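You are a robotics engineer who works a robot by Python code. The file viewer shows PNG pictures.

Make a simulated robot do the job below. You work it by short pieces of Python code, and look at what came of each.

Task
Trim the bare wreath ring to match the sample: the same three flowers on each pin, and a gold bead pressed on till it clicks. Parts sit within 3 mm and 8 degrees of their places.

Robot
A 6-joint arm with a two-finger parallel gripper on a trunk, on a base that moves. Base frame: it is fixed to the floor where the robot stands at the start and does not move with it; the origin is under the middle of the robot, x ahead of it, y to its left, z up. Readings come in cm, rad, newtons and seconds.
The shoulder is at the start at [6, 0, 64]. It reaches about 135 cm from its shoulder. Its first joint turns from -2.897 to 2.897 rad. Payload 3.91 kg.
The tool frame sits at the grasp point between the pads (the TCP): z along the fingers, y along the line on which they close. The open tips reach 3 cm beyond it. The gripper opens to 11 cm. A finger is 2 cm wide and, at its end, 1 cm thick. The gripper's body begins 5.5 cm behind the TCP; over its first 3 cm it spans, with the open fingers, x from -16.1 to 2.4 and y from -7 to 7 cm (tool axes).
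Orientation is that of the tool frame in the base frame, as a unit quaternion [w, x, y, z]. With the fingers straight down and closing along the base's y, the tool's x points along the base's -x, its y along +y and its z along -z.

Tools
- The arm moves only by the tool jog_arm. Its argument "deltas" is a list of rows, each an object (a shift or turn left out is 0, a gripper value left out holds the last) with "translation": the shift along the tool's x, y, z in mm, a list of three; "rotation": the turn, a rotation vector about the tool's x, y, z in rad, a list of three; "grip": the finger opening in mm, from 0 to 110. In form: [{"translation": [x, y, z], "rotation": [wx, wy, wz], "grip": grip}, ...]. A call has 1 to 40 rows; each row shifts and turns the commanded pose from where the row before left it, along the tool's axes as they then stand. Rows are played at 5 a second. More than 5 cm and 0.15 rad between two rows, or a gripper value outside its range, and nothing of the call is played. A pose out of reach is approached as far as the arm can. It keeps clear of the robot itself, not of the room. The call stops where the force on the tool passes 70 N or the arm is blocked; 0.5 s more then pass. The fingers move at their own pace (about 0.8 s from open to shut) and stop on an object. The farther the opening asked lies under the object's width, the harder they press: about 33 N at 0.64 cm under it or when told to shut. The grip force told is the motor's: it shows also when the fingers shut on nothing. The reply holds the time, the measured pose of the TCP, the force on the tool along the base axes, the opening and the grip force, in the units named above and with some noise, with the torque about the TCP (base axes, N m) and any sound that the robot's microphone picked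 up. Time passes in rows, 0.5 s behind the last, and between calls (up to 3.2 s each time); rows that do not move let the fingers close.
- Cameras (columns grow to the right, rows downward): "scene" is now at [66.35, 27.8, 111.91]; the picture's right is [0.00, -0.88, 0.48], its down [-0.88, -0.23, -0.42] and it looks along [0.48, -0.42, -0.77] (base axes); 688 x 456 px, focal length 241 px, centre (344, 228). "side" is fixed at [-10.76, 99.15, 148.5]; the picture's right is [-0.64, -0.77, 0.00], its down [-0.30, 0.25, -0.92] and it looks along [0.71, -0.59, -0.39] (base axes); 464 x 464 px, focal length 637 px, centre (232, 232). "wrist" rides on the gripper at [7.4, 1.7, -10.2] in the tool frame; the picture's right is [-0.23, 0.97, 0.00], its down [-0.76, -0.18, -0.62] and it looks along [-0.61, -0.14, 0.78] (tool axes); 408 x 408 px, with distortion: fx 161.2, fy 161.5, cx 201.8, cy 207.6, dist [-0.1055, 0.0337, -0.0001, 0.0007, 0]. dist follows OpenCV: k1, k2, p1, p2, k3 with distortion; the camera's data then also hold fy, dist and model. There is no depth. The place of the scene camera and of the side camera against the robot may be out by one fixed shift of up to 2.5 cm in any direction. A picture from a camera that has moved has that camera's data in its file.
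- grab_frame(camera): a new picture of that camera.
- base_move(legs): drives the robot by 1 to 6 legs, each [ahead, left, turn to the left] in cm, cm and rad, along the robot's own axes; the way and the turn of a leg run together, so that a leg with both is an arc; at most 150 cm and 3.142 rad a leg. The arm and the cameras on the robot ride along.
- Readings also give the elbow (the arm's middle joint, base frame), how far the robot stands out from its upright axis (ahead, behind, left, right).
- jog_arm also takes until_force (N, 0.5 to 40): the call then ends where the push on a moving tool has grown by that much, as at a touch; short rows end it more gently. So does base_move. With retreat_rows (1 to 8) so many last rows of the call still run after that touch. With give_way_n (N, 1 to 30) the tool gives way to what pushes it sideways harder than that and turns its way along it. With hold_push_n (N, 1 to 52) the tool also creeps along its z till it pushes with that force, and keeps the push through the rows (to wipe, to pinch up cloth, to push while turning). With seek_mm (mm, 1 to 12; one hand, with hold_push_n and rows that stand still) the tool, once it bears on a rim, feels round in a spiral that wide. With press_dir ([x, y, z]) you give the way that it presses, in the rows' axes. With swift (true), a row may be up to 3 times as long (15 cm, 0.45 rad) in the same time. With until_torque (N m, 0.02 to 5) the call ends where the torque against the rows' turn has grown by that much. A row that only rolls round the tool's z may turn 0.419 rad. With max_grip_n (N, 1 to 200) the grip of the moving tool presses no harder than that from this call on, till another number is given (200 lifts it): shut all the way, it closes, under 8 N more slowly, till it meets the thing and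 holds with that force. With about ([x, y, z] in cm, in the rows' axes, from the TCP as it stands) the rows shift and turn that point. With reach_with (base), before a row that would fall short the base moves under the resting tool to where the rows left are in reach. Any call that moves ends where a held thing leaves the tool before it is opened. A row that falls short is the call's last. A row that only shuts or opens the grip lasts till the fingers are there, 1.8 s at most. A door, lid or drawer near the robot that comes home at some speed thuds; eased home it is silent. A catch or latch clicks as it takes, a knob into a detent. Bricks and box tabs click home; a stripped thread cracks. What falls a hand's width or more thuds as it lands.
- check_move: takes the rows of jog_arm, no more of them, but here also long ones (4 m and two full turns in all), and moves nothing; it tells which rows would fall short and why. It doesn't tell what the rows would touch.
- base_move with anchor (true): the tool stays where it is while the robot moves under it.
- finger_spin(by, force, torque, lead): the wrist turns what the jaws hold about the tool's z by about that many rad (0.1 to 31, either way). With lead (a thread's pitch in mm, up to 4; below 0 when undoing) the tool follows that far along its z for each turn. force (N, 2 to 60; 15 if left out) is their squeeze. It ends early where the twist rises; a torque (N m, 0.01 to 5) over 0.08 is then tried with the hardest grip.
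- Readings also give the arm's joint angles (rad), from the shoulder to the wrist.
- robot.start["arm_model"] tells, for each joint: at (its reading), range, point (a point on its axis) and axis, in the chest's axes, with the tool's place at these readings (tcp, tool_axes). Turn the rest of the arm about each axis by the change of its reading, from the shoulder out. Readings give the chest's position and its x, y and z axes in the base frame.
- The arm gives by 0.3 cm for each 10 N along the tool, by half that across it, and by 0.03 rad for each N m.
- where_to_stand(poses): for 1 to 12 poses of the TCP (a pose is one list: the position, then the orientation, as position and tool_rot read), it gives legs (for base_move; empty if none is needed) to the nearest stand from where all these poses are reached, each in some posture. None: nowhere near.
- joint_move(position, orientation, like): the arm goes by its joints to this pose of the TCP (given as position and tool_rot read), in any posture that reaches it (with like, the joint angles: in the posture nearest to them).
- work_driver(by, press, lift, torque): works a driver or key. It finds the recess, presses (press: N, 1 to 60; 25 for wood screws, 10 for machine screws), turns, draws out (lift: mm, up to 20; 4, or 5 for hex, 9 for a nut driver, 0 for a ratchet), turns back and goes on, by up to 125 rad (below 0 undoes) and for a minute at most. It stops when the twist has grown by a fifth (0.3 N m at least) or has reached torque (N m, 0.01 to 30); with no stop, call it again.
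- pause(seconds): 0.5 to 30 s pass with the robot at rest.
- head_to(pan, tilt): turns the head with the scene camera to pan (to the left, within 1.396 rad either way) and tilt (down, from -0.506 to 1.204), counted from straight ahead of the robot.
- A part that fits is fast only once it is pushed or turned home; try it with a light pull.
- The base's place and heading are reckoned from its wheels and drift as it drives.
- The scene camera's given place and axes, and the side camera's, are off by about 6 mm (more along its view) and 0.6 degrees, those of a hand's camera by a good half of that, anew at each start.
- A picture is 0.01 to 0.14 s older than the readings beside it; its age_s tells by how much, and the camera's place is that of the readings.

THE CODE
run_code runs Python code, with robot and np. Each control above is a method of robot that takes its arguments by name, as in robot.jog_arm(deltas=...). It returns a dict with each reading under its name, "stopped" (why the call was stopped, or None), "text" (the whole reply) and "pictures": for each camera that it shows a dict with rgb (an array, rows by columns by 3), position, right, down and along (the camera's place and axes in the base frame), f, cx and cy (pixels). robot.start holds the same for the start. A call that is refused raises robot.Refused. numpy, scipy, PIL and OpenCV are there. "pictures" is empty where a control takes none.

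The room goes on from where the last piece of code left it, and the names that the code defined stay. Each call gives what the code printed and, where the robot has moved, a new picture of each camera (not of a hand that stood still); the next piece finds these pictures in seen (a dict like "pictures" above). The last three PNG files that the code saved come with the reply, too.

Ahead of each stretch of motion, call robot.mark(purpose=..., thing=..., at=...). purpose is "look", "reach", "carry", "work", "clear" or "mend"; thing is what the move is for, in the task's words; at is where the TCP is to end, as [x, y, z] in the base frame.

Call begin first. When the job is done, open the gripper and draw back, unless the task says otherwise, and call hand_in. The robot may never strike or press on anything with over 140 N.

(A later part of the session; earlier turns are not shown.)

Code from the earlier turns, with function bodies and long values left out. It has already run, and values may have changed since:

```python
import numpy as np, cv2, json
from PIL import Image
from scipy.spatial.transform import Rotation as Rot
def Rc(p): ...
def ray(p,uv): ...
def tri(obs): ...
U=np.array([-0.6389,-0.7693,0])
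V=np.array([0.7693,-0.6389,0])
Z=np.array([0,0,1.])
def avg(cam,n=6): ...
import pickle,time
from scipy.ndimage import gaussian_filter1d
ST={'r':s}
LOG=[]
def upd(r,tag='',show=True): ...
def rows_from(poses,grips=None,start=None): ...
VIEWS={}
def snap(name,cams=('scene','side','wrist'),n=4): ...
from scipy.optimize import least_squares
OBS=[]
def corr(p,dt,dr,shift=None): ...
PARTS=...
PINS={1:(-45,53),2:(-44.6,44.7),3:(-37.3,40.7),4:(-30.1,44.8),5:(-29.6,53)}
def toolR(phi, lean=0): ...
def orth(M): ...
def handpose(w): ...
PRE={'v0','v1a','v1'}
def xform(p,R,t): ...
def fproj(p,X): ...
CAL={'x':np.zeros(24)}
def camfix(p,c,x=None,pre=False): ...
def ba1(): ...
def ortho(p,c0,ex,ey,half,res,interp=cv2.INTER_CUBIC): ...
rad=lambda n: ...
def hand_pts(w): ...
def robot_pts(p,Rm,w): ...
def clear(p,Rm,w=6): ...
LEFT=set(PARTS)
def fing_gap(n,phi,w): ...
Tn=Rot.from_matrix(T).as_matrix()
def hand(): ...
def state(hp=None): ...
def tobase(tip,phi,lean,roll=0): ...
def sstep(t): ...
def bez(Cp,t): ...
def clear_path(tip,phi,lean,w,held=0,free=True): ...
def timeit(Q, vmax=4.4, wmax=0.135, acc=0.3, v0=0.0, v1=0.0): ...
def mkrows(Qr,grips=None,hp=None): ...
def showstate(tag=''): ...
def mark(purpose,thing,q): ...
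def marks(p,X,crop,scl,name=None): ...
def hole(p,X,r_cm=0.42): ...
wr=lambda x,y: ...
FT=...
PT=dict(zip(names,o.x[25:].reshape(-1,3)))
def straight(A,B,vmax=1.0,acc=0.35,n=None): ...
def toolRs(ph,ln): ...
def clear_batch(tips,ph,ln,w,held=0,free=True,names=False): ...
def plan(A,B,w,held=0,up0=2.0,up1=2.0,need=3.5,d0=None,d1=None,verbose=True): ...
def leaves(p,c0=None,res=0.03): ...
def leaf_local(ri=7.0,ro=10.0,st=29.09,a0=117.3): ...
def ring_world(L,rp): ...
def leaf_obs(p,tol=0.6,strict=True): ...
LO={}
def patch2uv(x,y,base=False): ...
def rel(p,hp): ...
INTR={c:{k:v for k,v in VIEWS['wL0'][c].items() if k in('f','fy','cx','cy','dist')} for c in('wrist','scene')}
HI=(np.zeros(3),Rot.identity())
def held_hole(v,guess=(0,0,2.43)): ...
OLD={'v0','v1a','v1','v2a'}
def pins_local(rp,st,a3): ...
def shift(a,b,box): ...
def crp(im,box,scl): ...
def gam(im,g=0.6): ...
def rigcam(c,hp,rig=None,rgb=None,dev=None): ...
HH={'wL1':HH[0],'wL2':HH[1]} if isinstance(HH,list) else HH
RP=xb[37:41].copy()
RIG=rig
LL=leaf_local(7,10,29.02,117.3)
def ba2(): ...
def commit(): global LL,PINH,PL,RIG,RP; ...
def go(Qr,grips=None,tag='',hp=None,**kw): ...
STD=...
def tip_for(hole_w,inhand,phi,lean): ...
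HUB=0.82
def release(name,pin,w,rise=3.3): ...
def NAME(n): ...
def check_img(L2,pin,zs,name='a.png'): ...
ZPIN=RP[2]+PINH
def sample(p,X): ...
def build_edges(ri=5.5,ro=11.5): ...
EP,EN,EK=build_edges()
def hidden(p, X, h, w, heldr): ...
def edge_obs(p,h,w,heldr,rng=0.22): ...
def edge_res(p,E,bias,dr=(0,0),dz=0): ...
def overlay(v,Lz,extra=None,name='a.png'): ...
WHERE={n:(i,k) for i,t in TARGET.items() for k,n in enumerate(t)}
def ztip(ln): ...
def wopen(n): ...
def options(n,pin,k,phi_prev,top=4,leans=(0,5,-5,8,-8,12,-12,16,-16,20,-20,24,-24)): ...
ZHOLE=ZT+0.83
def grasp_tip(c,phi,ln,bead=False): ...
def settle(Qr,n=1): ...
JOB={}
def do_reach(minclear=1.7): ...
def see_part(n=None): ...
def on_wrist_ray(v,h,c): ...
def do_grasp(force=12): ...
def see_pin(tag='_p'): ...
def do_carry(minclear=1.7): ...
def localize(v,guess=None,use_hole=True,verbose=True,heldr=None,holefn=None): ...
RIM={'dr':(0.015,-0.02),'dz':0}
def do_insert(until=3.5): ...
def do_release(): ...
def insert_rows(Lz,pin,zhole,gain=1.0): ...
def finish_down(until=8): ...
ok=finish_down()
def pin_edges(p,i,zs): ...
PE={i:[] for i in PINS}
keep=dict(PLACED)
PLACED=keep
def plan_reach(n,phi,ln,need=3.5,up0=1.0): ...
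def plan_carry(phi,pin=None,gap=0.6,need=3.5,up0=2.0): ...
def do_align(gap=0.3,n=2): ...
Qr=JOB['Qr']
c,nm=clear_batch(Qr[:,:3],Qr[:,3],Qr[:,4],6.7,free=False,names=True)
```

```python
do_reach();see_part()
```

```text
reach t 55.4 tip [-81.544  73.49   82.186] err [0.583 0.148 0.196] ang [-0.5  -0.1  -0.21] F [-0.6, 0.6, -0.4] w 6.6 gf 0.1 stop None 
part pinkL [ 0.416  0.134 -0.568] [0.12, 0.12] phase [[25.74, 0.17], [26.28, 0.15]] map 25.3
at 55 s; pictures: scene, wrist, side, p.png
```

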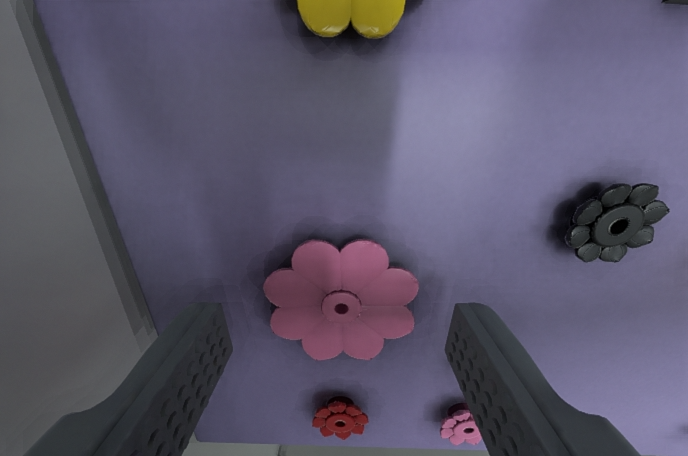

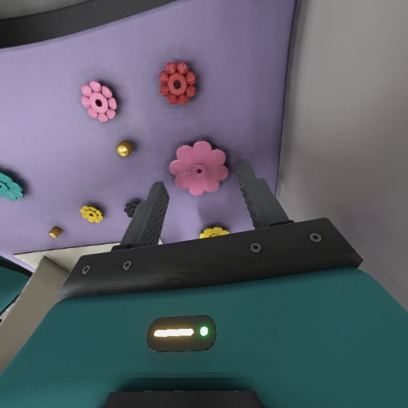

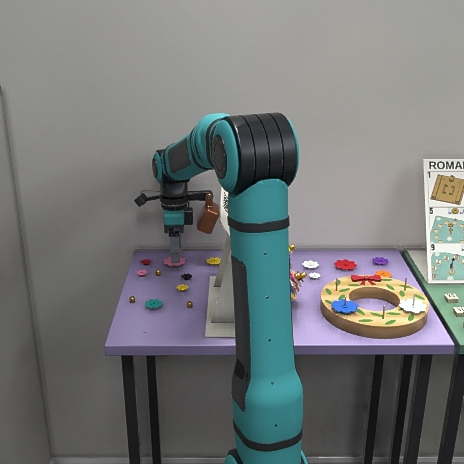

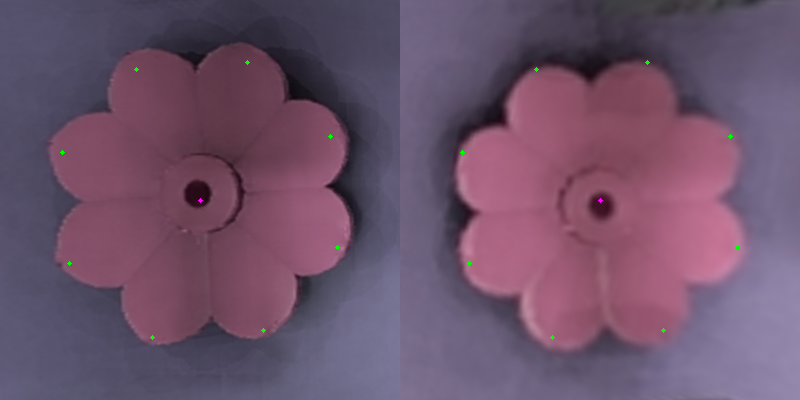

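```python
print(ST['r']['text'])
for tag,l in LOG[-12:]: print(tag,l['time'],l['head pan, tilt'],l['robot x, y, heading'],l['chest position'])
for vn in('wL2','blueL_h','blueL_p','blueL_r','pinkL_h'):
    hp=handpose(VIEWS[vn]['wrist']);Rr=hp[1].inv()*orth(Rc(VIEWS[vn]['scene']))
    print(vn,np.round((Rr*orth(Rc(VIEWS['v2']['scene'])).inv()*handpose(VIEWS['v2']['wrist'])[1]).as_rotvec(),4).tolist(),hp[1].inv().apply(VIEWS[vn]['scene']['position']-hp[0]))
sv=avg('side',4)
Image.fromarray(np.hstack([crp(sv['rgb'],(125,130,255,350),5.5),crp(VIEWS['v1']['side']['rgb'],(125,130,255,350),5.5)])).save('a.png')
```

```text
time: 55.4
position: [108.65, 15.89, 85.13]
tool_rot: [0.001, 0.896, 0.444, 0.001]
contact_force: [-0.6, 0.6, -0.4]
ft_torque: [-0.02, 0.04, -0.01]
grip_width: 6.6
grasp_force: 0.1
joint angles: [0.368, 0.065, 0.0, 1.904, -0.002, 1.168, 1.869]
elbow: [59.29, 34.24, 122.71]
joints allow a turn about the tool's z of: [1.047, -4.887]
robot x, y, heading: [45.21, 37.01, 0.017]
stands out: [71.4, 30.5, 30.5, 33.0]
chest position: [51.63, 36.85, 63.96]
chest axes: [[0.9999, 0.0151, -0.0031], [-0.0151, 0.9999, 0.0008], [0.0031, -0.0008, 1.0]]
head pan, tilt: [0.002, 0.419]
align 24.4 [0.002, 0.419] [45.21, 37.01, 0.017] [51.47, 36.95, 63.97]
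insert 27.3 [0.002, 0.419] [45.2, 37.01, 0.017] [51.46, 36.94, 63.97]
release 28.9 [0.002, 0.419] [45.21, 37.01, 0.017] [51.47, 36.95, 63.97]
reach 34.2 [0.002, 0.419] [45.2, 37.01, 0.017] [51.45, 37.0, 63.97]
grasp 37.7 [0.002, 0.419] [45.21, 37.01, 0.017] [51.45, 37.0, 63.97]
carry 42.4 [0.002, 0.419] [45.2, 37.01, 0.017] [51.43, 36.92, 63.92]
insert 43.7 [0.002, 0.419] [45.21, 37.01, 0.017] [51.43, 36.92, 63.92]
align 44.3 [0.002, 0.419] [45.21, 37.01, 0.017] [51.43, 36.92, 63.92]
insert 46.9 [0.002, 0.419] [45.21, 37.01, 0.017] [51.43, 36.92, 63.92]
lower 47.9 [0.002, 0.419] [45.2, 37.01, 0.017] [51.42, 36.92, 63.92]
release 49.6 [0.002, 0.419] [45.21, 37.01, 0.017] [51.43, 36.92, 63.92]
reach 55.4 [0.002, 0.419] [45.21, 37.01, 0.017] [51.63, 36.85, 63.96]
wL2 [0.0015, -0.0006, 0.0011] [-5.828 -0.034 -0.944]
blueL_h [0.0015, 0.0011, 0.0013] [-5.801  0.036 -0.964]
blueL_p [0.0018, -0.0001, -0.0002] [-5.731  0.034 -0.968]
blueL_r [0.0024, 0.0002, 0.0015] [-5.859 -0.122 -1.012]
pinkL_h [0.0023, 0.0003, -0.0018] [-5.816 -0.028 -0.904]
at 55 s; pictures: a.png
```

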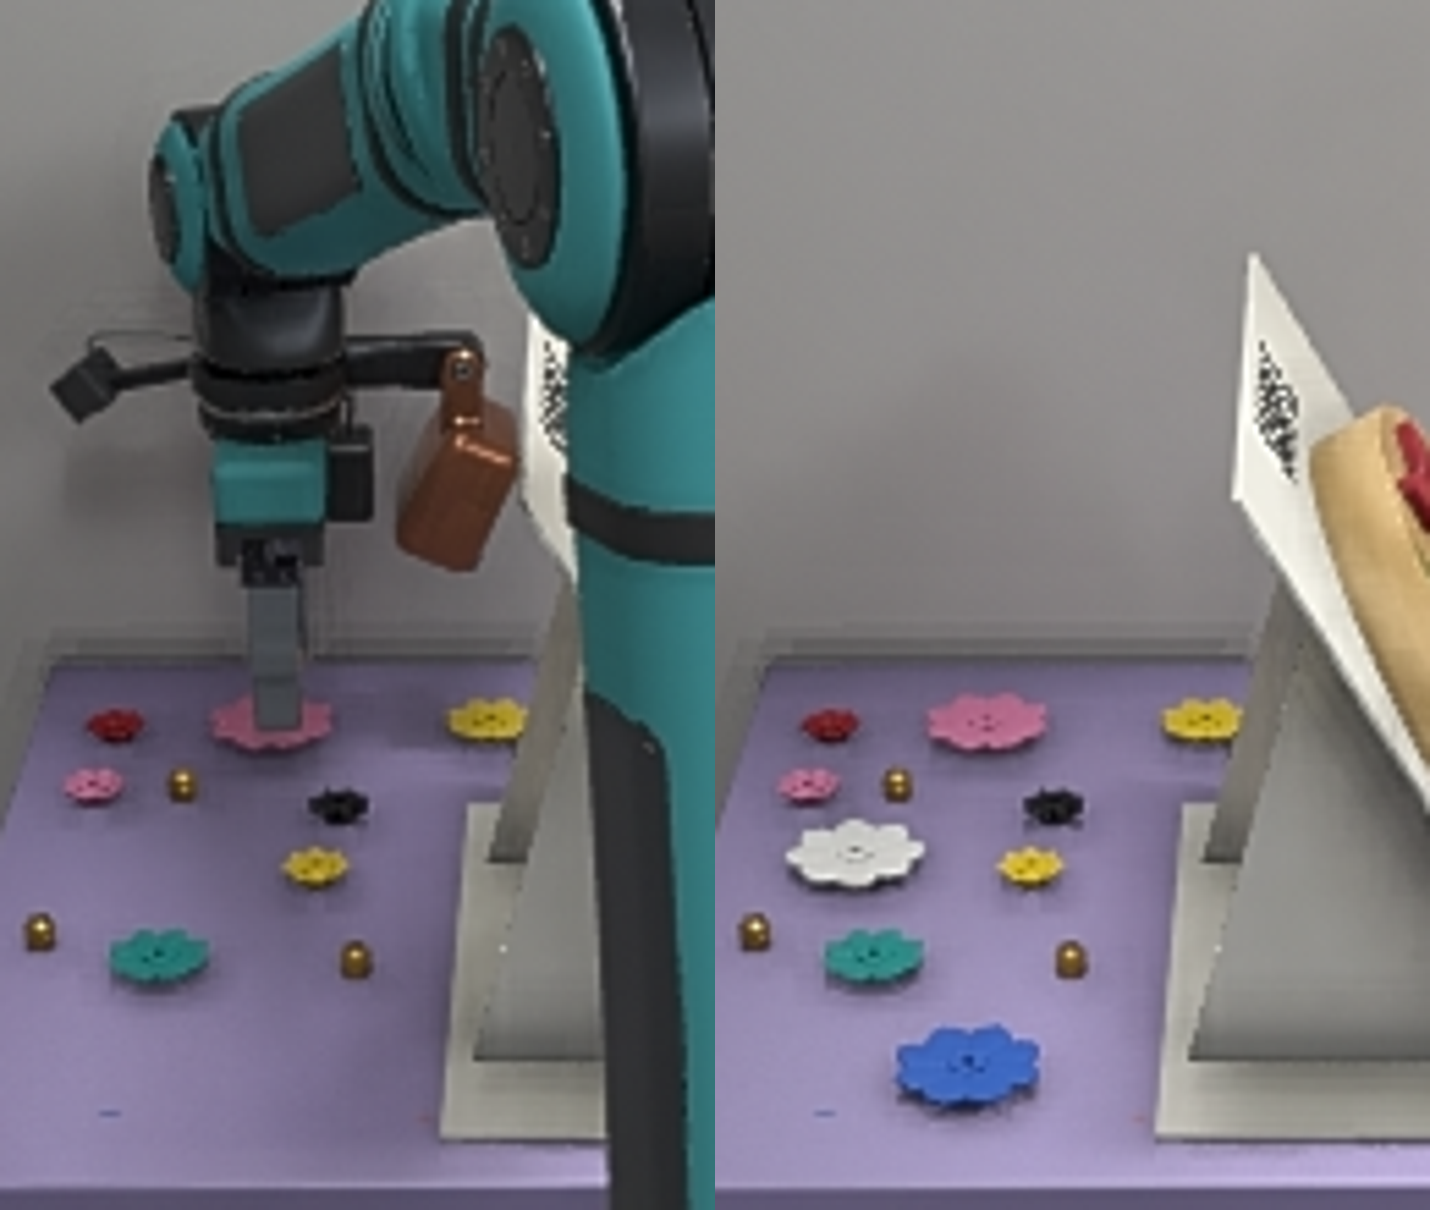

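```python
SHIFT=CAL['x'][18:21].copy()
R0_=handpose(VIEWS['wL2']['wrist'])[1];RIG['scene']=RIG['scene'].copy();RIG['scene'][:3]-=R0_.inv().apply(SHIFT)
def rigcam(c,hp,rig=None,rgb=None,dev=None,shift=None):
    t=(rig or RIG)[c];q=dict(INTR[c]);pos=t[:3];R=Rot.from_rotvec(t[3:]);sh=0
    if c=='scene':
        sh=SHIFT if shift is None else shift
        if dev is not None: pos=pos+dev
    q['position']=hp[0]+hp[1].apply(pos)+sh;q['right'],q['down'],q['along']=(hp[1]*R).as_matrix().T
    if rgb is not None: q['rgb']=rgb
    return q
def localize(v,guess=None,use_hole=True,verbose=True,heldr=None,holefn=None):
    h0=handpose(v['wrist']);x=np.zeros(14);x[9:12]=guess if guess is not None else (0,0,2.5);g0=x[9:12].copy();w=v['r']['grip_width']
    if heldr is None: heldr=w/2*1.09 if v['r']['grasp_force']>2 else 0
    def cams(x):
        h=(h0[0]+x[:3],Rot.from_rotvec(x[3:6])*h0[1]);return h,[rigcam(c,h,rgb=v[c]['rgb'],dev=x[6:9]) for c in('scene','wrist')]
    for it,rng in enumerate((0.45,0.3,0.2,0.15)):
        h,cs=cams(x);Es=[edge_obs(p,h,w,heldr,rng) for p in cs]
        uv=[(holefn or hole)(p,h[0]+h[1].apply(x[9:12])) for p in cs] if use_hole and it>0 else None
        def res(x,det=False):
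            h,cs=cams(x);r=[];d=[]
            for j,(p,E) in enumerate(zip(cs,Es)):
                e=edge_res(p,E,x[12+j],**RIM);r.append(e);d.append((len(e),round(float(np.median(np.abs(e))*1.48),2)))
            if uv is not None:
                for p,q in zip(cs,uv):
                    if q is not None: r.append((fproj(p,h[0]+h[1].apply(x[9:12]))[0]-q)/0.25);d.append(r[-1].round(1))
            if det: return d
            return np.concatenate(r+[x[:9]/np.r_[.2,.2,.1,[.003]*3,[DEVS]*3],(x[9:12]-g0)/0.3,x[12:]/.3])
        o=least_squares(res,x,loss='cauchy' if it>1 else 'soft_l1',f_scale=1.5,x_scale=np.r_[[.1]*3,[.003]*3,[.05]*3,[.1]*3,.2,.2],max_nfev=25);x=o.x
    h,cs=cams(x);Hw=Tn@(h[0]+h[1].apply(x[9:12]))
    if verbose: print('loc: d',Tn@x[:3],'mrad',(x[3:6]*1000).round(1),'dev',x[6:9],'in hand',x[9:12],'fit',res(x,True))
    return {'h':h,'cs':cs,'hole':Hw,'inhand':x[9:12].copy(),'h0':h0,'Es':Es,'x':x,'uv':uv}
DEVS=0.1
keep={k:list(v) for k,v in PLACED.items()};EO={};HH={'wL1':HH['wL1']}
for vn in('wL2','wL4','wL6','wL7','blueL_p','blueL_i','blueL_r'):
    PLACED={i:[] for i in PINS}
    if vn=='wL7' or vn[0]=='b': PLACED[4]=['whiteL']
    if vn=='blueL_r': PLACED[2]=['blueL']
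    uh=vn in('wL2','wL4','blueL_p');L_=localize(VIEWS[vn],(-.07,-.04,2.5 if vn[0]=='w' else 2.68),use_hole=uh)
    EO[vn]=(L_['Es'],L_['x'][12:])
    if uh: HH[vn]=L_['uv']
PLACED=keep
def rigcams(vn): v=VIEWS[vn];h=handpose(v['wrist']);return [rigcam(c,h,rgb=v[c]['rgb']) for c in('scene','wrist')]
def find_hole(p,X0):
    im=ortho(p,X0,U,V,0.72,0.02,cv2.INTER_LINEAR).astype(float).max(2);g=cv2.GaussianBlur(im,(0,0),7)-cv2.GaussianBlur(im,(0,0),16);g=g[13:-13,13:-13]
    j,i=np.unravel_index(g.argmin(),g.shape);k=(g.shape[0]-1)/2;return hole(p,X0+(i-k)*.02*U-(j-k)*.02*V)
for vn,lst in (('pinkL_h',(['pinkL','redS','pinkS','blackS'],['pinkL','redS','pinkS','yellowS'])),('blueL_h',(['blueL','tealM'],['blueL']))):
    for p,c,ns in zip(rigcams(vn),('scene','wrist'),lst):
        for n in ns:
            uv=find_hole(p,PT[n]);print(vn,c,n,uv,uv-fproj(p,PT[n])[0]);OBS.append((vn,c,n,uv,0.8 if n in('blackS','tealM') else 0.3))
```

```text
loc: d [ 0.023 -0.009  0.067] mrad [ 2.   0.1 -0.7] dev [-0.015  0.016 -0.02 ] in hand [-0.034 -0.037  2.494] fit [(517, 0.45), (372, 0.41), array([-0.2, -0. ]), array([-1. ,  0.1])]
loc: d [-0.043 -0.016  0.01 ] mrad [0.5 0.1 0.8] dev [-0.013  0.036 -0.015] in hand [-0.035 -0.019  2.495] fit [(311, 0.38), (336, 0.44), array([-0.1, -0. ]), array([-0.5,  0.1])]
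loc: d [-0.081 -0.035  0.018] mrad [0.9 1.8 0.2] dev [-0.016  0.042 -0.017] in hand [-0.07 -0.04  2.5 ] fit [(174, 0.43), (248, 0.42)]
loc: d [ 0.076  0.067 -0.001] mrad [ 0.3 -0.2 -0.3] dev [-0.015  0.032 -0.01 ] in hand [-0.07 -0.04  2.5 ] fit [(298, 0.41), (373, 0.39)]
loc: d [-0.129 -0.121  0.078] mrad [2.4 0.2 0.1] dev [-0.111  0.1    0.004] in hand [-0.113 -0.018  2.709] fit [(316, 0.44), (177, 0.55), array([0.1, 0. ]), array([ 0.2, -0. ])]
loc: d [ 0.057 -0.141 -0.108] mrad [ 4.5 -0.8  0.2] dev [-0.113  0.103  0.015] in hand [-0.07 -0.04  2.68] fit [(193, 0.43), (122, 0.63)]
loc: d [ 0.083 -0.073  0.074] mrad [ 1.7  0.2 -0.3] dev [-0.111  0.089  0.014] in hand [-0.07 -0.04  2.68] fit [(312, 0.44), (213, 0.65)]
pinkL_h scene pinkL [341.056 308.257] [ 4.187 -1.083]
pinkL_h scene redS [339.844 423.367] [ 3.172 -0.537]
pinkL_h scene pinkS [472.576 425.835] [ 5.421 -6.817]
pinkL_h scene blackS [619.023 226.352] [ 5.733 -1.141]
pinkL_h wrist pinkL [198.642 170.656] [1.035 1.165]
pinkL_h wrist redS [176.717  84.15 ] [1.546 2.036]
pinkL_h wrist pinkS [ 98.276 102.572] [3.38  1.614]
pinkL_h wrist yellowS [ 91.496 213.16 ] [ 1.805 -0.778]
blueL_h scene blueL [345.637 325.681] [ 4.652 -2.649]
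blueL_h scene tealM [197.808  51.725] [ 4.996 -2.995]
blueL_h wrist blueL [200.197 173.584] [-0.876  0.977]
at 55 s; pictures: none, as the robot has not moved
```

```python
OBS[:]=[o for o in OBS if not(o[0]=='pinkL_h' and o[1]=='scene' and o[2]=='pinkS')]
for k in list(LO):
    if k[0] not in('v1','v1a'): del LO[k]
def ba3():
    global RP
    names=sorted({o[2] for o in OBS}); names=[n for n in names if sum(o[2]==n for o in OBS)>1]
    vs=sorted({o[0] for o in OBS}|{k[0] for k in LO}|set(EO));G={}
    for v,c,n,uv,sg in OBS:
        if n in names: G.setdefault((v,c),[]).append((names.index(n),uv,sg))
    N=len(names)
    for (v,c),L in LO.items():
        for i,uv,_ in L: G.setdefault((v,c),[]).append((N+i,uv,0.15))
    G={k:(np.array([a[0] for a in g]),np.array([a[1] for a in g]),np.array([a[2] for a in g])) for k,g in G.items()}
    flo=[i for i,n in enumerate(names) if n in PARTS and not n.startswith('bead')]
    HP={v:handpose(VIEWS[v]['wrist']) for v in vs};nv=len(vs)
    def unpack(x):
        rig={'wrist':x[25:31],'scene':x[31:37]};dv=x[41:41+6*nv].reshape(-1,6);hps={};Cs={}
        Rp=Rot.from_rotvec([0,0,x[23]]);c0=np.array([70,10,0.]);tp=c0-Rp.apply(c0)+[x[21],x[22],0]
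        for j,v in enumerate(vs):
            p,R=HP[v];dR=Rot.from_rotvec(dv[j,3:6]);h=(p+dv[j,:3],dR*R)
            if v in PRE: h=(Rp.apply(h[0])+tp,Rp*h[1])
            hps[v]=h
            for c in('scene','wrist','side'):
                if (v,c) not in G and not(c=='side' and v in('v0','v2')) and not(c!='side' and (v in EO or v in HH)): continue
                if c=='side': Cs[v,c]=camfix(VIEWS[v][c],c,x)
                elif c=='scene' and v in OLD:
                    q=camfix(VIEWS[v][c],c,x);q=xform(q,dR,p+dv[j,:3]-dR.apply(p));Cs[v,c]=xform(q,Rp,tp) if v in PRE else q
                else: Cs[v,c]=rigcam(c,h,rig,shift=x[18:21])
        X=np.vstack([x[41+6*nv:].reshape(-1,3),ring_world(LL,x[37:41])])
        return rig,dv,hps,Cs,X
    EPc=EP+EN*np.array([0,*RIM['dr']])[EK][:,None]
    # the tucked head must agree with the general head model
    ref=np.mean([rel(VIEWS[v]['scene'],HP[v]) for v in vs if v not in OLD],0);pref=dict(INTR['scene']);pref['position']=ref[:3];pref['right'],pref['down'],pref['along']=Rot.from_rotvec(ref[3:]).as_matrix().T
    def res(x,det=False):
        rig,dv,hps,Cs,X=unpack(x);r=[];dd={}
        for k,(i,uv,sg) in G.items():
            e=(fproj(Cs[k],X[i])-uv)/sg[:,None];r.append(e.ravel());dd[k]=round(float(np.sqrt((e**2).mean())),2)
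        Wd=ring_world(EPc,x[37:41])
        for v,(Es,bs) in EO.items():
            for c,(idx,q,n,ppc),b in zip(('scene','wrist'),Es,bs):
                e=(((fproj(Cs[v,c],Wd[idx])-q)*n).sum(1)+np.where(EK[idx]==0,b,0))/np.hypot(.25,.012*ppc)/np.where(EK[idx]==0,1,1.5);r.append(e*.6);dd[v,c,'e']=round(float(np.median(np.abs(e))*1.48),2)
        ft=[]
        for v,c,P,uv in FT: ft.append((fproj(Cs[v,c],hps[v][0]+hps[v][1].apply(P))[0]-uv)/(2.0 if c=='scene' else 1.0))
        r+=ft;hh=[]
        for v,uv in HH.items():
            (o1,d1),(o2,d2)=ray(Cs[v,'scene'],uv[0]),ray(Cs[v,'wrist'],uv[1]);n=np.cross(d1,d2);hh.append((o2-o1)@n/np.linalg.norm(n)/0.015)
        r.append(np.array(hh));q=rel(corr(pref,x[:3],x[3:6]),HI);hd=(q-rig['scene'])/np.r_[[.05]*3,[.002]*3];r.append(hd)
        pr=np.r_[[.6]*3,[.01]*3,[.3]*3,[.005]*3,[1.5]*3,[.01]*3,[1.2]*3,2,2,.03]
        r+=[x[:24]/pr,(X[flo,2]-x[24])/0.05,(dv/np.r_[[.07]*3,[.002]*3]).ravel()]
        if det: return dd,np.array(ft).T.round(1),np.array(hh),hd
        return np.concatenate(r)
    x0=np.r_[CAL['x'],80.8,RIG['wrist'],RIG['scene'],RP,np.zeros(6*nv),np.array([PT[n] for n in names]).ravel()]
    o=least_squares(res,x0,loss='soft_l1',x_scale='jac',max_nfev=10)
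    print(*res(o.x,True),sep='\n');return o.x,names,vs,unpack(o.x)
t0=time.time();xb,names,vs,(rig,dv,hps,Cs,XX)=ba3();print(time.time()-t0)
print(rig,xb[:24].reshape(-1,3),xb[24],xb[37:41],RP);print(vs);print(dv*np.r_[1,1,1,[1000]*3])
```

```text
{('v0', 'scene'): 0.88, ('v1a', 'scene'): 0.85, ('v1', 'scene'): 0.65, ('v1', 'side'): 0.53, ('v0', 'wrist'): 1.0, ('v2a', 'scene'): 0.44, ('v2', 'scene'): 0.52, ('v2', 'wrist'): 0.76, ('v1', 'wrist'): 0.74, ('wL0', 'scene'): 0.46, ('wL0', 'wrist'): 0.62, ('wL1', 'scene'): 1.46, ('wL1', 'wrist'): 1.27, ('wL2', 'wrist'): 1.05, ('pinkL_h', 'scene'): 0.49, ('pinkL_h', 'wrist'): 3.96, ('blueL_h', 'scene'): 0.24, ('blueL_h', 'wrist'): 0.11, ('wL2', 'scene', 'e'): 0.47, ('wL2', 'wrist', 'e'): 0.61, ('wL4', 'scene', 'e'): 0.43, ('wL4', 'wrist', 'e'): 0.58, ('wL6', 'scene', 'e'): 0.46, ('wL6', 'wrist', 'e'): 0.57, ('wL7', 'scene', 'e'): 0.57, ('wL7', 'wrist', 'e'): 0.54, ('blueL_p', 'scene', 'e'): 0.54, ('blueL_p', 'wrist', 'e'): 1.26, ('blueL_i', 'scene', 'e'): 0.49, ('blueL_i', 'wrist', 'e'): 1.31, ('blueL_r', 'scene', 'e'): 0.57, ('blueL_r', 'wrist', 'e'): 0.9}
[[ 0.2  0.9 -1.3 -2.3  1.3  1.9 -0.4 -0.5 -0.3 -0.8  0.6 -0.3  0.1  0.4  0.8 -2.  -3.1  1.5  1.1 -1. ]
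 [ 0.5  1.2  0.4  1.1 -0.4 -0.1 -0.6  0.3 -0.1 -0.3 -0.4 -0.5 -0.6  0.5  1.6  0.4  1.5 -0.5  0.8  0. ]]
[-0.547  0.621  0.317 -2.34 ]
[ 2.634  0.369 -0.199  0.057  1.265  0.331]
21.730016231536865
{'wrist': array([ 7.271,  1.701, -9.839, -0.492, -0.611,  1.725]), 'scene': array([-6.23 , -0.559, -0.866, -0.328,  0.321, -1.547])} [[ 0.519 -0.264 -0.06 ]
 [ 0.003 -0.    -0.001]
 [-0.    -0.    -0.   ]
 [ 0.     0.     0.   ]
 [ 1.071 -1.05  -1.017]
 [ 0.003  0.006 -0.001]
 [ 0.457  0.353  1.609]
 [-0.584 -0.752  0.004]] 80.770222203207 [-36.703  49.735  82.932   0.009] [-36.713  49.731  82.94    0.009]
['blueL_h', 'blueL_i', 'blueL_p', 'blueL_r', 'pinkL_h', 'v0', 'v1', 'v1a', 'v2', 'v2a', 'wL0', 'wL1', 'wL2', 'wL4', 'wL6', 'wL7']
[[-0.012  0.148  0.01   0.95   0.511  0.38 ]
 [-0.048  0.005 -0.143  2.958 -1.276  0.404]
 [ 0.067  0.14   0.054  1.126 -0.924  1.075]
 [-0.021 -0.041  0.02  -1.152  0.714  0.712]
 [ 0.11  -0.001 -0.006  0.373 -0.624  0.972]
 [-0.008 -0.007 -0.004 -1.619 -0.195  0.363]
 [-0.003  0.013  0.     0.452 -0.104 -0.315]
 [-0.006 -0.013 -0.005 -0.325  0.417 -0.105]
 [-0.051  0.036 -0.045  1.783  1.607  0.224]
 [ 0.083  0.024 -0.033  0.532 -1.263  0.62 ]
 [ 0.01   0.011 -0.011  0.439  0.673 -0.032]
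 [-0.022  0.     0.022 -1.531 -0.006  0.053]
 [-0.016  0.005  0.072  0.605  0.49  -0.207]
 [ 0.018  0.049 -0.004  1.097  0.277  1.074]
 [ 0.028  0.094  0.005  1.501  1.66   0.648]
 [ 0.011 -0.065 -0.005 -1.695  0.273 -0.155]]
at 55 s; pictures: none, as the robot has not moved
```

```python
def rigfit(views_e,pts_obs,ft):
    names=sorted({o[2] for o in pts_obs});vs=sorted({o[0] for o in pts_obs}|set(views_e));nv=len(vs);HP={v:handpose(VIEWS[v]['wrist']) for v in vs}
    EPc=EP+EN*np.array([0,*RIM['dr']])[EK][:,None];X0=np.array([PT[n] for n in names])
    G={}
    for v,c,n,uv,sg in pts_obs: G.setdefault((v,c),[]).append((names.index(n),uv,sg))
    G={k:(np.array([a[0] for a in g]),np.array([a[1] for a in g]),np.array([a[2] for a in g])) for k,g in G.items()}
    def res(x,det=False):
        rig={'wrist':x[:6],'scene':x[6:12]};sh=x[12:15];rp=x[15:19];dv=x[19:19+6*nv].reshape(-1,6);X=x[19+6*nv:].reshape(-1,3);Cs={};hps={};r=[];dd={}
        for j,v in enumerate(vs):
            hps[v]=h=(HP[v][0]+dv[j,:3],Rot.from_rotvec(dv[j,3:])*HP[v][1])
            for c in('scene','wrist'): Cs[v,c]=rigcam(c,h,rig,shift=sh)
        for k,(i,uv,sg) in G.items():
            e=(fproj(Cs[k],X[i])-uv)/sg[:,None];r.append(e.ravel());dd[k]=round(float(np.sqrt((e**2).mean())),2)
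        Wd=ring_world(EPc,rp)
        for v in views_e:
            Es,bs=EO[v]
            for c,(idx,q,n,ppc),b in zip(('scene','wrist'),Es,bs):
                e=(((fproj(Cs[v,c],Wd[idx])-q)*n).sum(1)+np.where(EK[idx]==0,b,0))/np.hypot(.25,.012*ppc)/np.where(EK[idx]==0,1,1.5);r.append(e*.6);dd[v,c,'e']=round(float(np.median(np.abs(e))*1.48),2)
        f_=[(fproj(Cs[v,c],hps[v][0]+hps[v][1].apply(P))[0]-uv)/(1.5 if c=='scene' else 1.0) for v,c,P,uv in ft];hh=[]
        for v,uv in HH.items():
            if v in vs: (o1,d1),(o2,d2)=ray(Cs[v,'scene'],uv[0]),ray(Cs[v,'wrist'],uv[1]);n=np.cross(d1,d2);hh.append((o2-o1)@n/np.linalg.norm(n)/0.015)
        if det: return dd,np.array(f_).T.round(1),np.array(hh),(X-X0).T.round(2)
        return np.concatenate(r+f_+[np.array(hh),((X-X0)/0.06).ravel(),(dv/np.r_[[.07]*3,[.002]*3]).ravel(),(sh-SHIFT)/1.0])
    x0=np.r_[RIG['wrist'],RIG['scene'],SHIFT,RP,np.zeros(6*nv),X0.ravel()]
    o=least_squares(res,x0,loss='soft_l1',x_scale='jac',max_nfev=40);print(o.nfev,*res(o.x,True),sep='\n');print(names);return o.x,vs
po=[o for o in OBS if o[0] not in OLD and o[1]!='side' and o[2] in PT and not o[2].startswith(('cab','corner','bead'))]
ft=[f for f in FT if f[1]!='side']
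xr,vs=rigfit(list(EO),po,ft);print(xr[:6],xr[6:12],xr[12:15],xr[15:19]);print(vs);print(xr[19:19+6*len(vs)].reshape(-1,6)*np.r_[1,1,1,[1000]*3])
```

```text
40
{('v2', 'scene'): 0.52, ('v2', 'wrist'): 0.5, ('wL0', 'scene'): 0.22, ('wL0', 'wrist'): 0.32, ('wL1', 'scene'): 0.78, ('wL1', 'wrist'): 0.68, ('wL2', 'wrist'): 0.4, ('pinkL_h', 'scene'): 0.22, ('pinkL_h', 'wrist'): 1.54, ('blueL_h', 'scene'): 0.14, ('blueL_h', 'wrist'): 0.23, ('wL2', 'scene', 'e'): 0.45, ('wL2', 'wrist', 'e'): 0.44, ('wL4', 'scene', 'e'): 0.37, ('wL4', 'wrist', 'e'): 0.44, ('wL6', 'scene', 'e'): 0.45, ('wL6', 'wrist', 'e'): 0.46, ('wL7', 'scene', 'e'): 0.4, ('wL7', 'wrist', 'e'): 0.42, ('blueL_p', 'scene', 'e'): 0.45, ('blueL_p', 'wrist', 'e'): 0.62, ('blueL_i', 'scene', 'e'): 0.47, ('blueL_i', 'wrist', 'e'): 0.71, ('blueL_r', 'scene', 'e'): 0.44, ('blueL_r', 'wrist', 'e'): 0.64}
[[-0.   1.  -0.1 -1.7  0.9  1.4 -0.6 -0.7  0.6  1.1 -1.5 -3.2  1.1  0.6 -1.2]
 [-0.4  0.7 -0.6  0.7 -0.   0.3  0.   1.  -0.2  1.5 -0.3  1.4 -0.1  1.2  0.6]]
[-1.413 -0.008 -0.445  0.401]
[[-0.   -0.   -0.    0.01 -0.01 -0.    0.   -0.01 -0.    0.02 -0.02 -0.   -0.   -0.01  0.01 -0.   -0.01 -0.01  0.01  0.    0.  ]
 [ 0.01 -0.    0.01  0.   -0.02 -0.   -0.01 -0.01  0.01 -0.03  0.01 -0.   -0.01 -0.01  0.02  0.01  0.01 -0.   -0.01 -0.04 -0.03]
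 [-0.01  0.01 -0.01  0.03 -0.04 -0.    0.01 -0.    0.01 -0.04  0.03  0.01  0.01 -0.    0.01  0.01 -0.    0.01  0.   -0.06 -0.05]]
['bTF', 'bTN', 'blackL', 'blackS', 'blueL', 'dotb', 'doto', 'orangeM', 'pinkL', 'pinkS', 'redS', 'sBL', 'sFL', 'tBL', 'tFL', 'tealM', 'w1', 'w2', 'whiteL', 'yellowM', 'yellowS']
[ 7.279  1.707 -9.796 -0.492 -0.609  1.723] [-6.159 -0.414 -0.753 -0.329  0.322 -1.547] [0.437 0.235 1.693] [-36.709  49.725  82.894   0.009]
['blueL_h', 'blueL_i', 'blueL_p', 'blueL_r', 'pinkL_h', 'v2', 'wL0', 'wL1', 'wL2', 'wL4', 'wL6', 'wL7']
[[-0.013  0.121  0.031  0.337  0.256  0.282]
 [-0.127  0.008 -0.144  2.364 -0.973  0.231]
 [ 0.005  0.139  0.055  0.824  0.029  0.035]
 [-0.099 -0.062  0.04   0.121  0.14  -0.456]
 [-0.019  0.133  0.021  1.177  1.044  0.889]
 [ 0.009  0.001 -0.039  1.703 -0.29   0.545]
 [ 0.043 -0.009 -0.007 -0.492 -0.139 -0.418]
 [ 0.01  -0.015  0.06  -1.954 -0.235 -0.54 ]
 [ 0.007 -0.027  0.049  0.132 -1.059 -0.69 ]
 [ 0.053  0.03  -0.016 -0.396 -0.633  0.574]
 [ 0.063  0.075 -0.007  0.116  1.052  0.122]
 [ 0.041 -0.114 -0.031 -0.864 -1.055 -0.427]]
at 55 s; pictures: none, as the robot has not moved
```

```python
RIG={'wrist':xr[:6].copy(),'scene':xr[6:12].copy()};SHIFT=xr[12:15].copy();RP=xr[15:19].copy();DEVS=0.04;DEV=np.zeros(3)
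POFF={1:(.017,.012),2:(0,0),3:(0,.01),4:(0,0),5:(0,0)}
for i in PINS: PINS[i]=tuple((Tn@ring_world(PL,RP)[i-1])[:2]+POFF[i])
ZPIN=RP[2]+PINH
CMD={'p':hand()[0],'R':hand()[1],'n':1}
def track(rows,r):
    p,R=CMD['p'],CMD['R']
    for w in rows:
        p=p+R.apply(np.array(w.get('translation',[0,0,0]))/10);R=R*Rot.from_rotvec(w.get('rotation',[0,0,0]))
    hp,hR=hand();CMD['n']+=1;k=max(0.12,1/CMD['n']);e=(hR*R.inv()).as_rotvec()
    CMD['R']=Rot.from_rotvec(e*k)*R;CMD['p']=hp if r['stopped'] else p+(hp-p)*0.45
def cmd(): return CMD['p'].copy(),CMD['R']
def go(Qr,grips=None,tag='',hp=None,pre=(),**kw):
    # with hp (a pose found in the pictures) the shift is taken from there; turns always count from the commanded pose
    st=cmd() if hp is None else (hp[0],hp[1]);rows=mkrows(Qr,grips,st)
    if hp is not None:
        poses=[];p0,R0=cmd();roll=state(hp)[3];tip0=hp[0]+hp[1].apply([0,0,3])
        for q in Qr:
            pq,Rq=tobase(q[:3],q[3],q[4],roll);Rn=(Rq*hp[1].inv())*R0;tip=p0+R0.apply([0,0,3])+(pq+Rq.apply([0,0,3])-tip0);poses.append((tip-Rn.apply([0,0,3]),Rn))
        rows=rows_from(poses,grips,(p0,R0))
    rows=list(pre)+rows;r=upd(robot.jog_arm(deltas=rows,**kw),tag,show=False);track(rows,r)
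    t,ph,ln,ro=state();ex={k:v for k,v in r.items() if k not in STD and not k.startswith('stopped in')}
    print(tag,'t',r['time'],'tip',t,'err',t-Qr[-1,:3],'ang',np.degrees([(ph-Qr[-1,3]+np.pi)%(2*np.pi)-np.pi,ln-Qr[-1,4],ro]).round(2),'F',r['contact_force'],'w',r['grip_width'],'gf',r['grasp_force'],'stop',r['stopped'],ex or '');return r
def release(name,pin,w,rise=3.3):
    A=state(cmd());top=np.r_[A[0]+Z*rise,A[1],A[2]];mark('clear',NAME(name),top)
    go(straight(A,(top[:3],A[1],A[2]),vmax=1.3),None,'release',hp=cmd(),pre=[{'grip':float(w*10)}])
    PLACED[pin].append(name);LEFT.discard(name)
def plan_reach(n,phi,ln,need=3.5,up0=1.0):
    phi,ln=np.radians([phi,ln]);g=grasp_tip(PARTS[n],phi,ln,n.startswith('bead'));w=wopen(n)
    Q=plan(state(cmd()),(g+[0,0,1.7],phi,ln),max(w,ST['r']['grip_width']),up0=up0,up1=1.5,need=need)
    JOB.update(n=n,phi=phi,ln=ln,w=w,g=g,Qr=settle(timeit(Q),2));chk=robot.check_move(deltas=mkrows(JOB['Qr'],None,cmd()))['text'];print(len(JOB['Qr']),'rows;',chk)
    assert chk.startswith('every') and len(JOB['Qr'])<=40
def plan_carry(phi,pin=None,gap=0.6,need=3.5,up0=2.0):
    n=JOB['n'];pin=pin or WHERE[n][0];phi=np.radians(phi+0.3);ln=JOB['ln']
    B=tip_for([*PINS[pin],ZPIN+gap+HUB],JOB['inhand'],phi,ln)
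    Q=plan(state(cmd()),(B,phi,ln),ST['r']['grip_width'],held=rad(n),up0=up0,up1=2.0,need=need);Qr=settle(timeit(Q),2)
    JOB.update(pin=pin,Qr=Qr,php=phi);chk=robot.check_move(deltas=mkrows(Qr,None,cmd()))['text'];print(len(Qr),'rows;',chk);assert chk.startswith('every') and len(Qr)<=40
def held_hole(v,guess=(0,0,2.43)):
    h=handpose(v['wrist']);ps_=[rigcam(c,h,rgb=v[c]['rgb']) for c in('scene','wrist')];X=h[0]+h[1].apply(guess);uv=[find_hole(p,X) for p in ps_]
    X,e=tri(list(zip(ps_,uv)));return (h[1].inv().apply(X-h[0]),e),uv
see_part()
```

```text
part pinkL [ 0.082  0.087 -0.012] [0.01, 0.01] phase [[25.9, 0.22], [25.95, 0.18]] map 25.3
at 55 s; pictures: p.png
```

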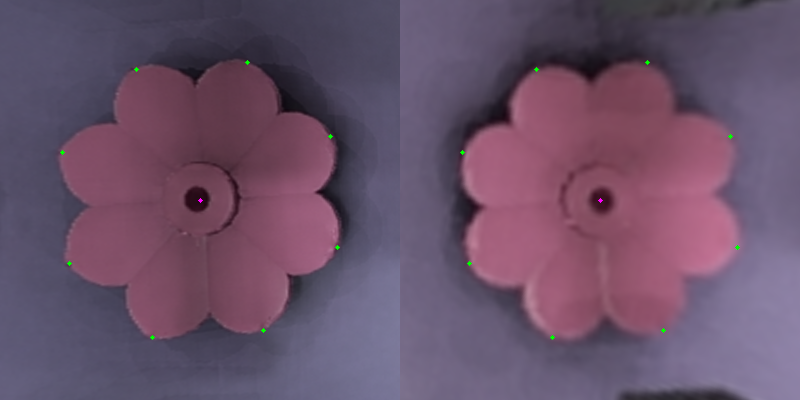

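```python
def do_grasp(force=12):
    n=JOB['n'];bead=n.startswith('bead');c=JOB['c'];assert np.linalg.norm(c[:2]-PARTS[n])<0.45 and abs(c[2]-ZHOLE)<0.3 and max(JOB['e'])<0.12
    A=state(JOB['h']);phi=JOB['phi']
    if not bead:
        d=(JOB['ph']+22.5-np.degrees(phi)+22.5)%45-22.5;assert abs(d)<5;phi+=np.radians(d)
    dz=np.array([0,0,c[2]-ZHOLE]);g=grasp_tip(c,phi,A[2],bead)+dz
    Qr=settle(straight(A,(g,phi,A[2]),vmax=0.8),1)
    r=go(np.vstack([Qr,Qr[-1]]),[None]*len(Qr)+[0],'grasp',hp=JOB['h'],max_grip_n=force);assert r['stopped'] is None
    v=snap(n+'_g',('scene','wrist'),3)
    JOB['inhand']=toolR(phi,A[2]).T@(c-g)+[0,0,3]
    if not bead: (X,e),uv=held_hole(v,JOB['inhand']);print('held',X,e,'expected',JOB['inhand']);JOB['inhand']=X
    Image.fromarray(np.hstack([crp(v['scene']['rgb'],(200,236,490,456),2.6),crp(v['wrist']['rgb'],(140,135,262,235),5.72)])).save('g.png')
do_grasp();plan_carry(-67.5)
```

```text
grasp t 58.0 tip [-82.065  73.528  80.156] err [-0.02   0.099 -0.122] ang [ 0.15  0.07 -0.28] F [0.4, -0.8, 0.7] w 5.32 gf 9.6 stop None {'mean force': [-0.02, 0.23, 0.3]}
held [-0.028 -0.003  2.45 ] [0.02, 0.02] expected [-0.   -0.03  2.5 ]
plan: L 73 ends 2.2 4.1 min 2.2 body-wall at 0 mid 3.0 all 2.2 body-wall top 109.7
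24 rows; every row is in reach
at 58 s; pictures: scene, wrist, side, g.png
```

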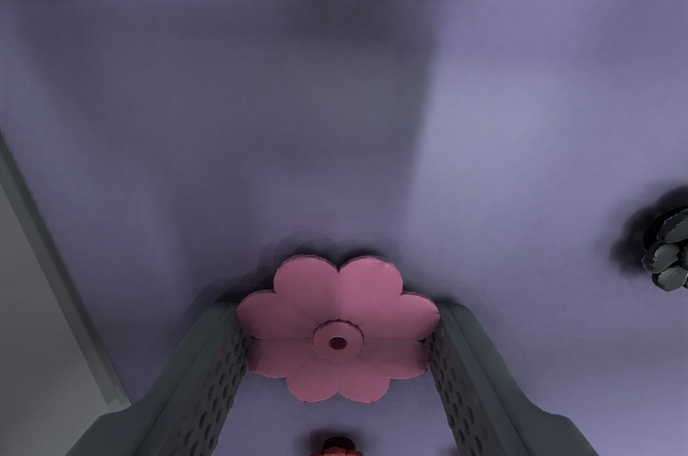

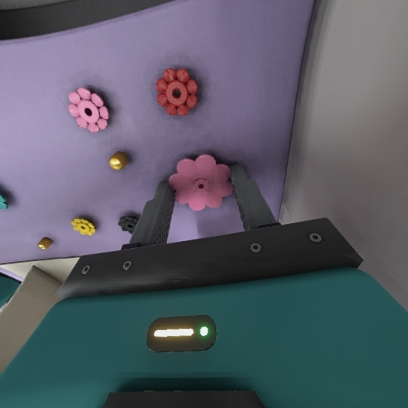

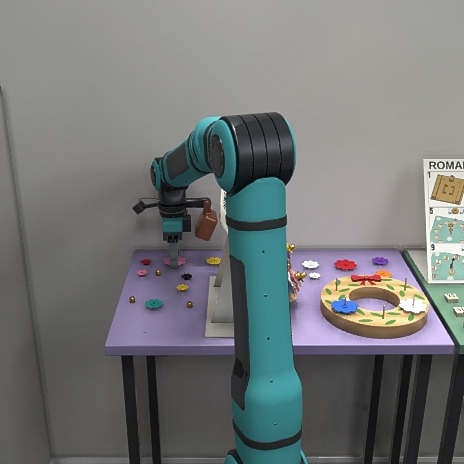

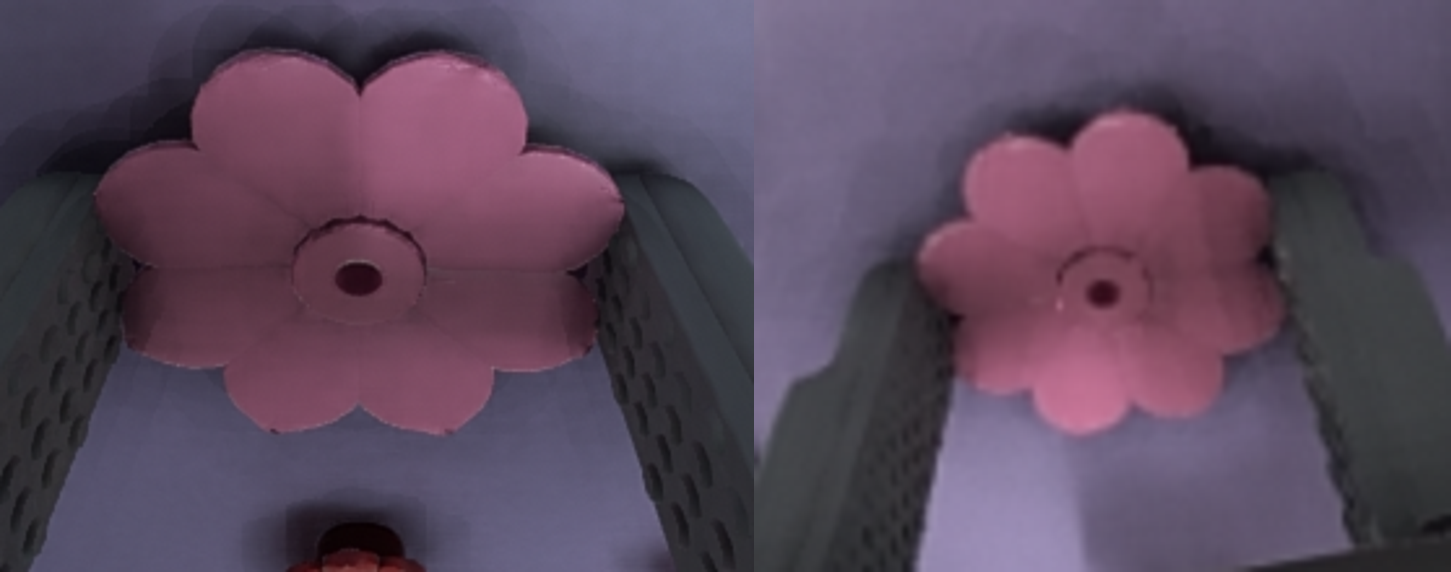

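```python
YC=-0.015
do_carry();see_pin();do_align()
```

```text
carry t 63.0 tip [-44.473  53.547  86.716] err [-0.079  0.138 -0.012] ang [ 0.23 -0.12  0.03] F [0.4, 0.0, 0.0] w 5.32 gf 10.0 stop None 
loc: d [-0.003 -0.021  0.039] mrad [0.5 0.1 0.2] dev [-0.008 -0.018  0.02 ] in hand [-0.043 -0.034  2.484] fit [(186, 0.39), (79, 0.6), array([0., 0.]), array([ 0.1, -0. ])]
hole-pin [-0.058  0.093  0.594]
align t 63.8 tip [-44.514  53.386  86.404] err [-0.095 -0.047 -0.058] ang [ 0.05 -0.08  0.04] F [0.2, 0.3, 0.7] w 5.32 gf 9.9 stop None {'mean force': [0.09, 0.13, -0.67]}
loc: d [ 0.074 -0.044  0.116] mrad [ 0.7 -0.7 -1. ] dev [-0.004 -0.023  0.014] in hand [-0.041 -0.032  2.477] fit [(179, 0.36), (79, 0.55), array([0., 0.]), array([ 0.1, -0. ])]
hole-pin [-0.027 -0.089  0.364]
at 64 s; pictures: scene, wrist, side, a.png
```

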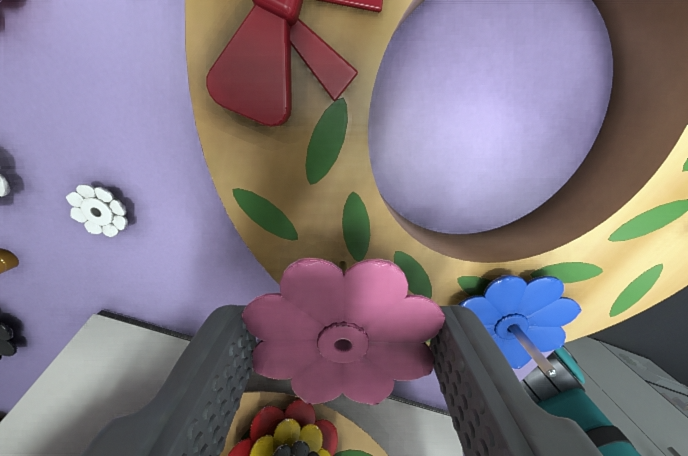

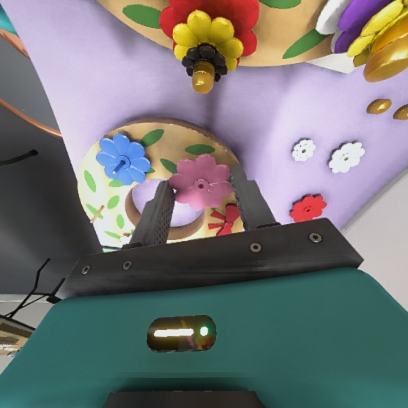

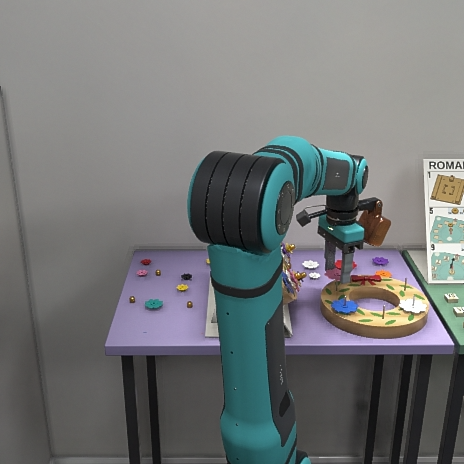

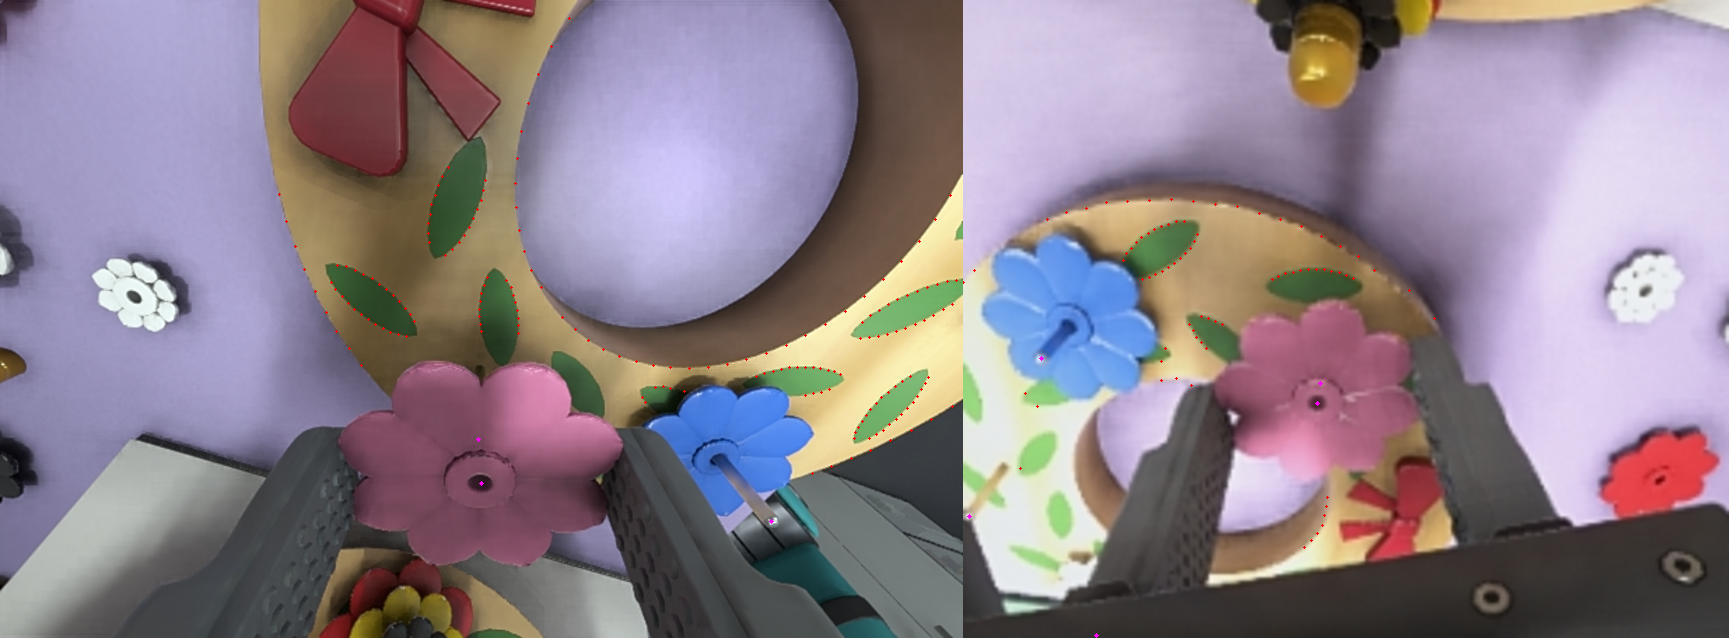

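```python
def do_insert(until=7,gain=0.85):
    n=JOB['n'];pin=JOB['pin'];Lz=JOB['Lz'];k=len(PLACED[pin]);off=Lz['hole']-[*PINS[pin],ZPIN+HUB]
    assert np.linalg.norm(off[:2])<0.35 and 0.05<off[2]<1.0,off
    zh=RP[2]+HUB*(k+1)+0.07;Qr=insert_rows(Lz,pin,zh,gain)
    r=go(Qr,None,'insert',hp=Lz['h'],until_force=until)
    v=snap(n+'_i',('scene','wrist'),2);L2=localize(v,Lz['inhand'],use_hole=False);d=L2['hole']-[*PINS[pin],zh];print('hole-goal',d)
    Image.fromarray(np.hstack([crp(v['scene']['rgb'],(200,236,490,456),2.6),crp(v['wrist']['rgb'],(140,135,262,235),5.72)])).save('g.png')
    return -0.2<d[2]<0.3
ok=do_insert();print(ok)
if ok: do_release()
for tag,l in LOG[-16:]: print(tag,l['time'],l['joint angles'])
```

```text
insert t 66.7 tip [-44.353  53.468  83.364] err [0.068 0.05  0.103] ang [-0.   -0.07 -0.04] F [-0.5, -0.3, -0.5] w 5.32 gf 9.9 stop None 
loc: d [-0.022 -0.111 -0.031] mrad [ 1.9 -0.1  1.2] dev [-0.011 -0.016  0.003] in hand [-0.041 -0.032  2.477] fit [(92, 0.49), (68, 0.41)]
hole-goal [ 0.037 -0.078  0.072]
True
release t 68.7 tip [-44.414  53.313  86.519] err [-0.026 -0.148 -0.032] ang [ 0.17 -0.1   0.14] F [0.2, 0.1, 0.6] w 6.6 gf 0.1 stop None 
loc: d [-0.022 -0.072 -0.027] mrad [ 1.5 -1.  -0. ] dev [-0.012 -0.03   0.026] in hand [ 0.  -0.   2.5] fit [(204, 0.37), (99, 0.67)]
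phase [[0.09, 0.21], [0.08, 0.16]]
insert 27.3 [1.538, -0.237, 0.0, 2.185, 0.003, 1.19, -1.222]
release 28.9 [1.538, -0.253, 0.0, 2.135, 0.003, 1.258, -1.222]
reach 34.2 [0.042, -0.469, 0.0, 2.375, -0.089, 1.121, 0.644]
grasp 37.7 [0.045, -0.463, 0.0, 2.4, -0.082, 1.089, 0.625]
carry 42.4 [1.265, -0.483, 0.0, 2.295, 0.026, 1.196, -0.176]
insert 43.7 [1.258, -0.482, 0.0, 2.297, 0.024, 1.19, -0.169]
align 44.3 [1.267, -0.48, 0.0, 2.295, 0.031, 1.192, -0.171]
insert 46.9 [1.265, -0.475, 0.0, 2.339, 0.033, 1.143, -0.173]
lower 47.9 [1.264, -0.471, 0.0, 2.347, 0.031, 1.131, -0.169]
release 49.6 [1.26, -0.482, 0.0, 2.293, 0.03, 1.196, -0.175]
reach 55.4 [0.368, 0.065, 0.0, 1.904, -0.002, 1.168, 1.869]
grasp 58.0 [0.361, 0.079, 0.0, 1.925, -0.002, 1.131, 1.857]
carry 63.0 [1.129, -0.291, 0.0, 2.162, -0.002, 1.267, 0.75]
align 63.8 [1.131, -0.293, 0.0, 2.168, -0.002, 1.264, 0.747]
insert 66.7 [1.133, -0.278, 0.0, 2.217, -0.002, 1.199, 0.747]
release 68.7 [1.133, -0.293, 0.0, 2.169, -0.003, 1.265, 0.747]
at 69 s; pictures: scene, wrist, side, g.png, a.png
```

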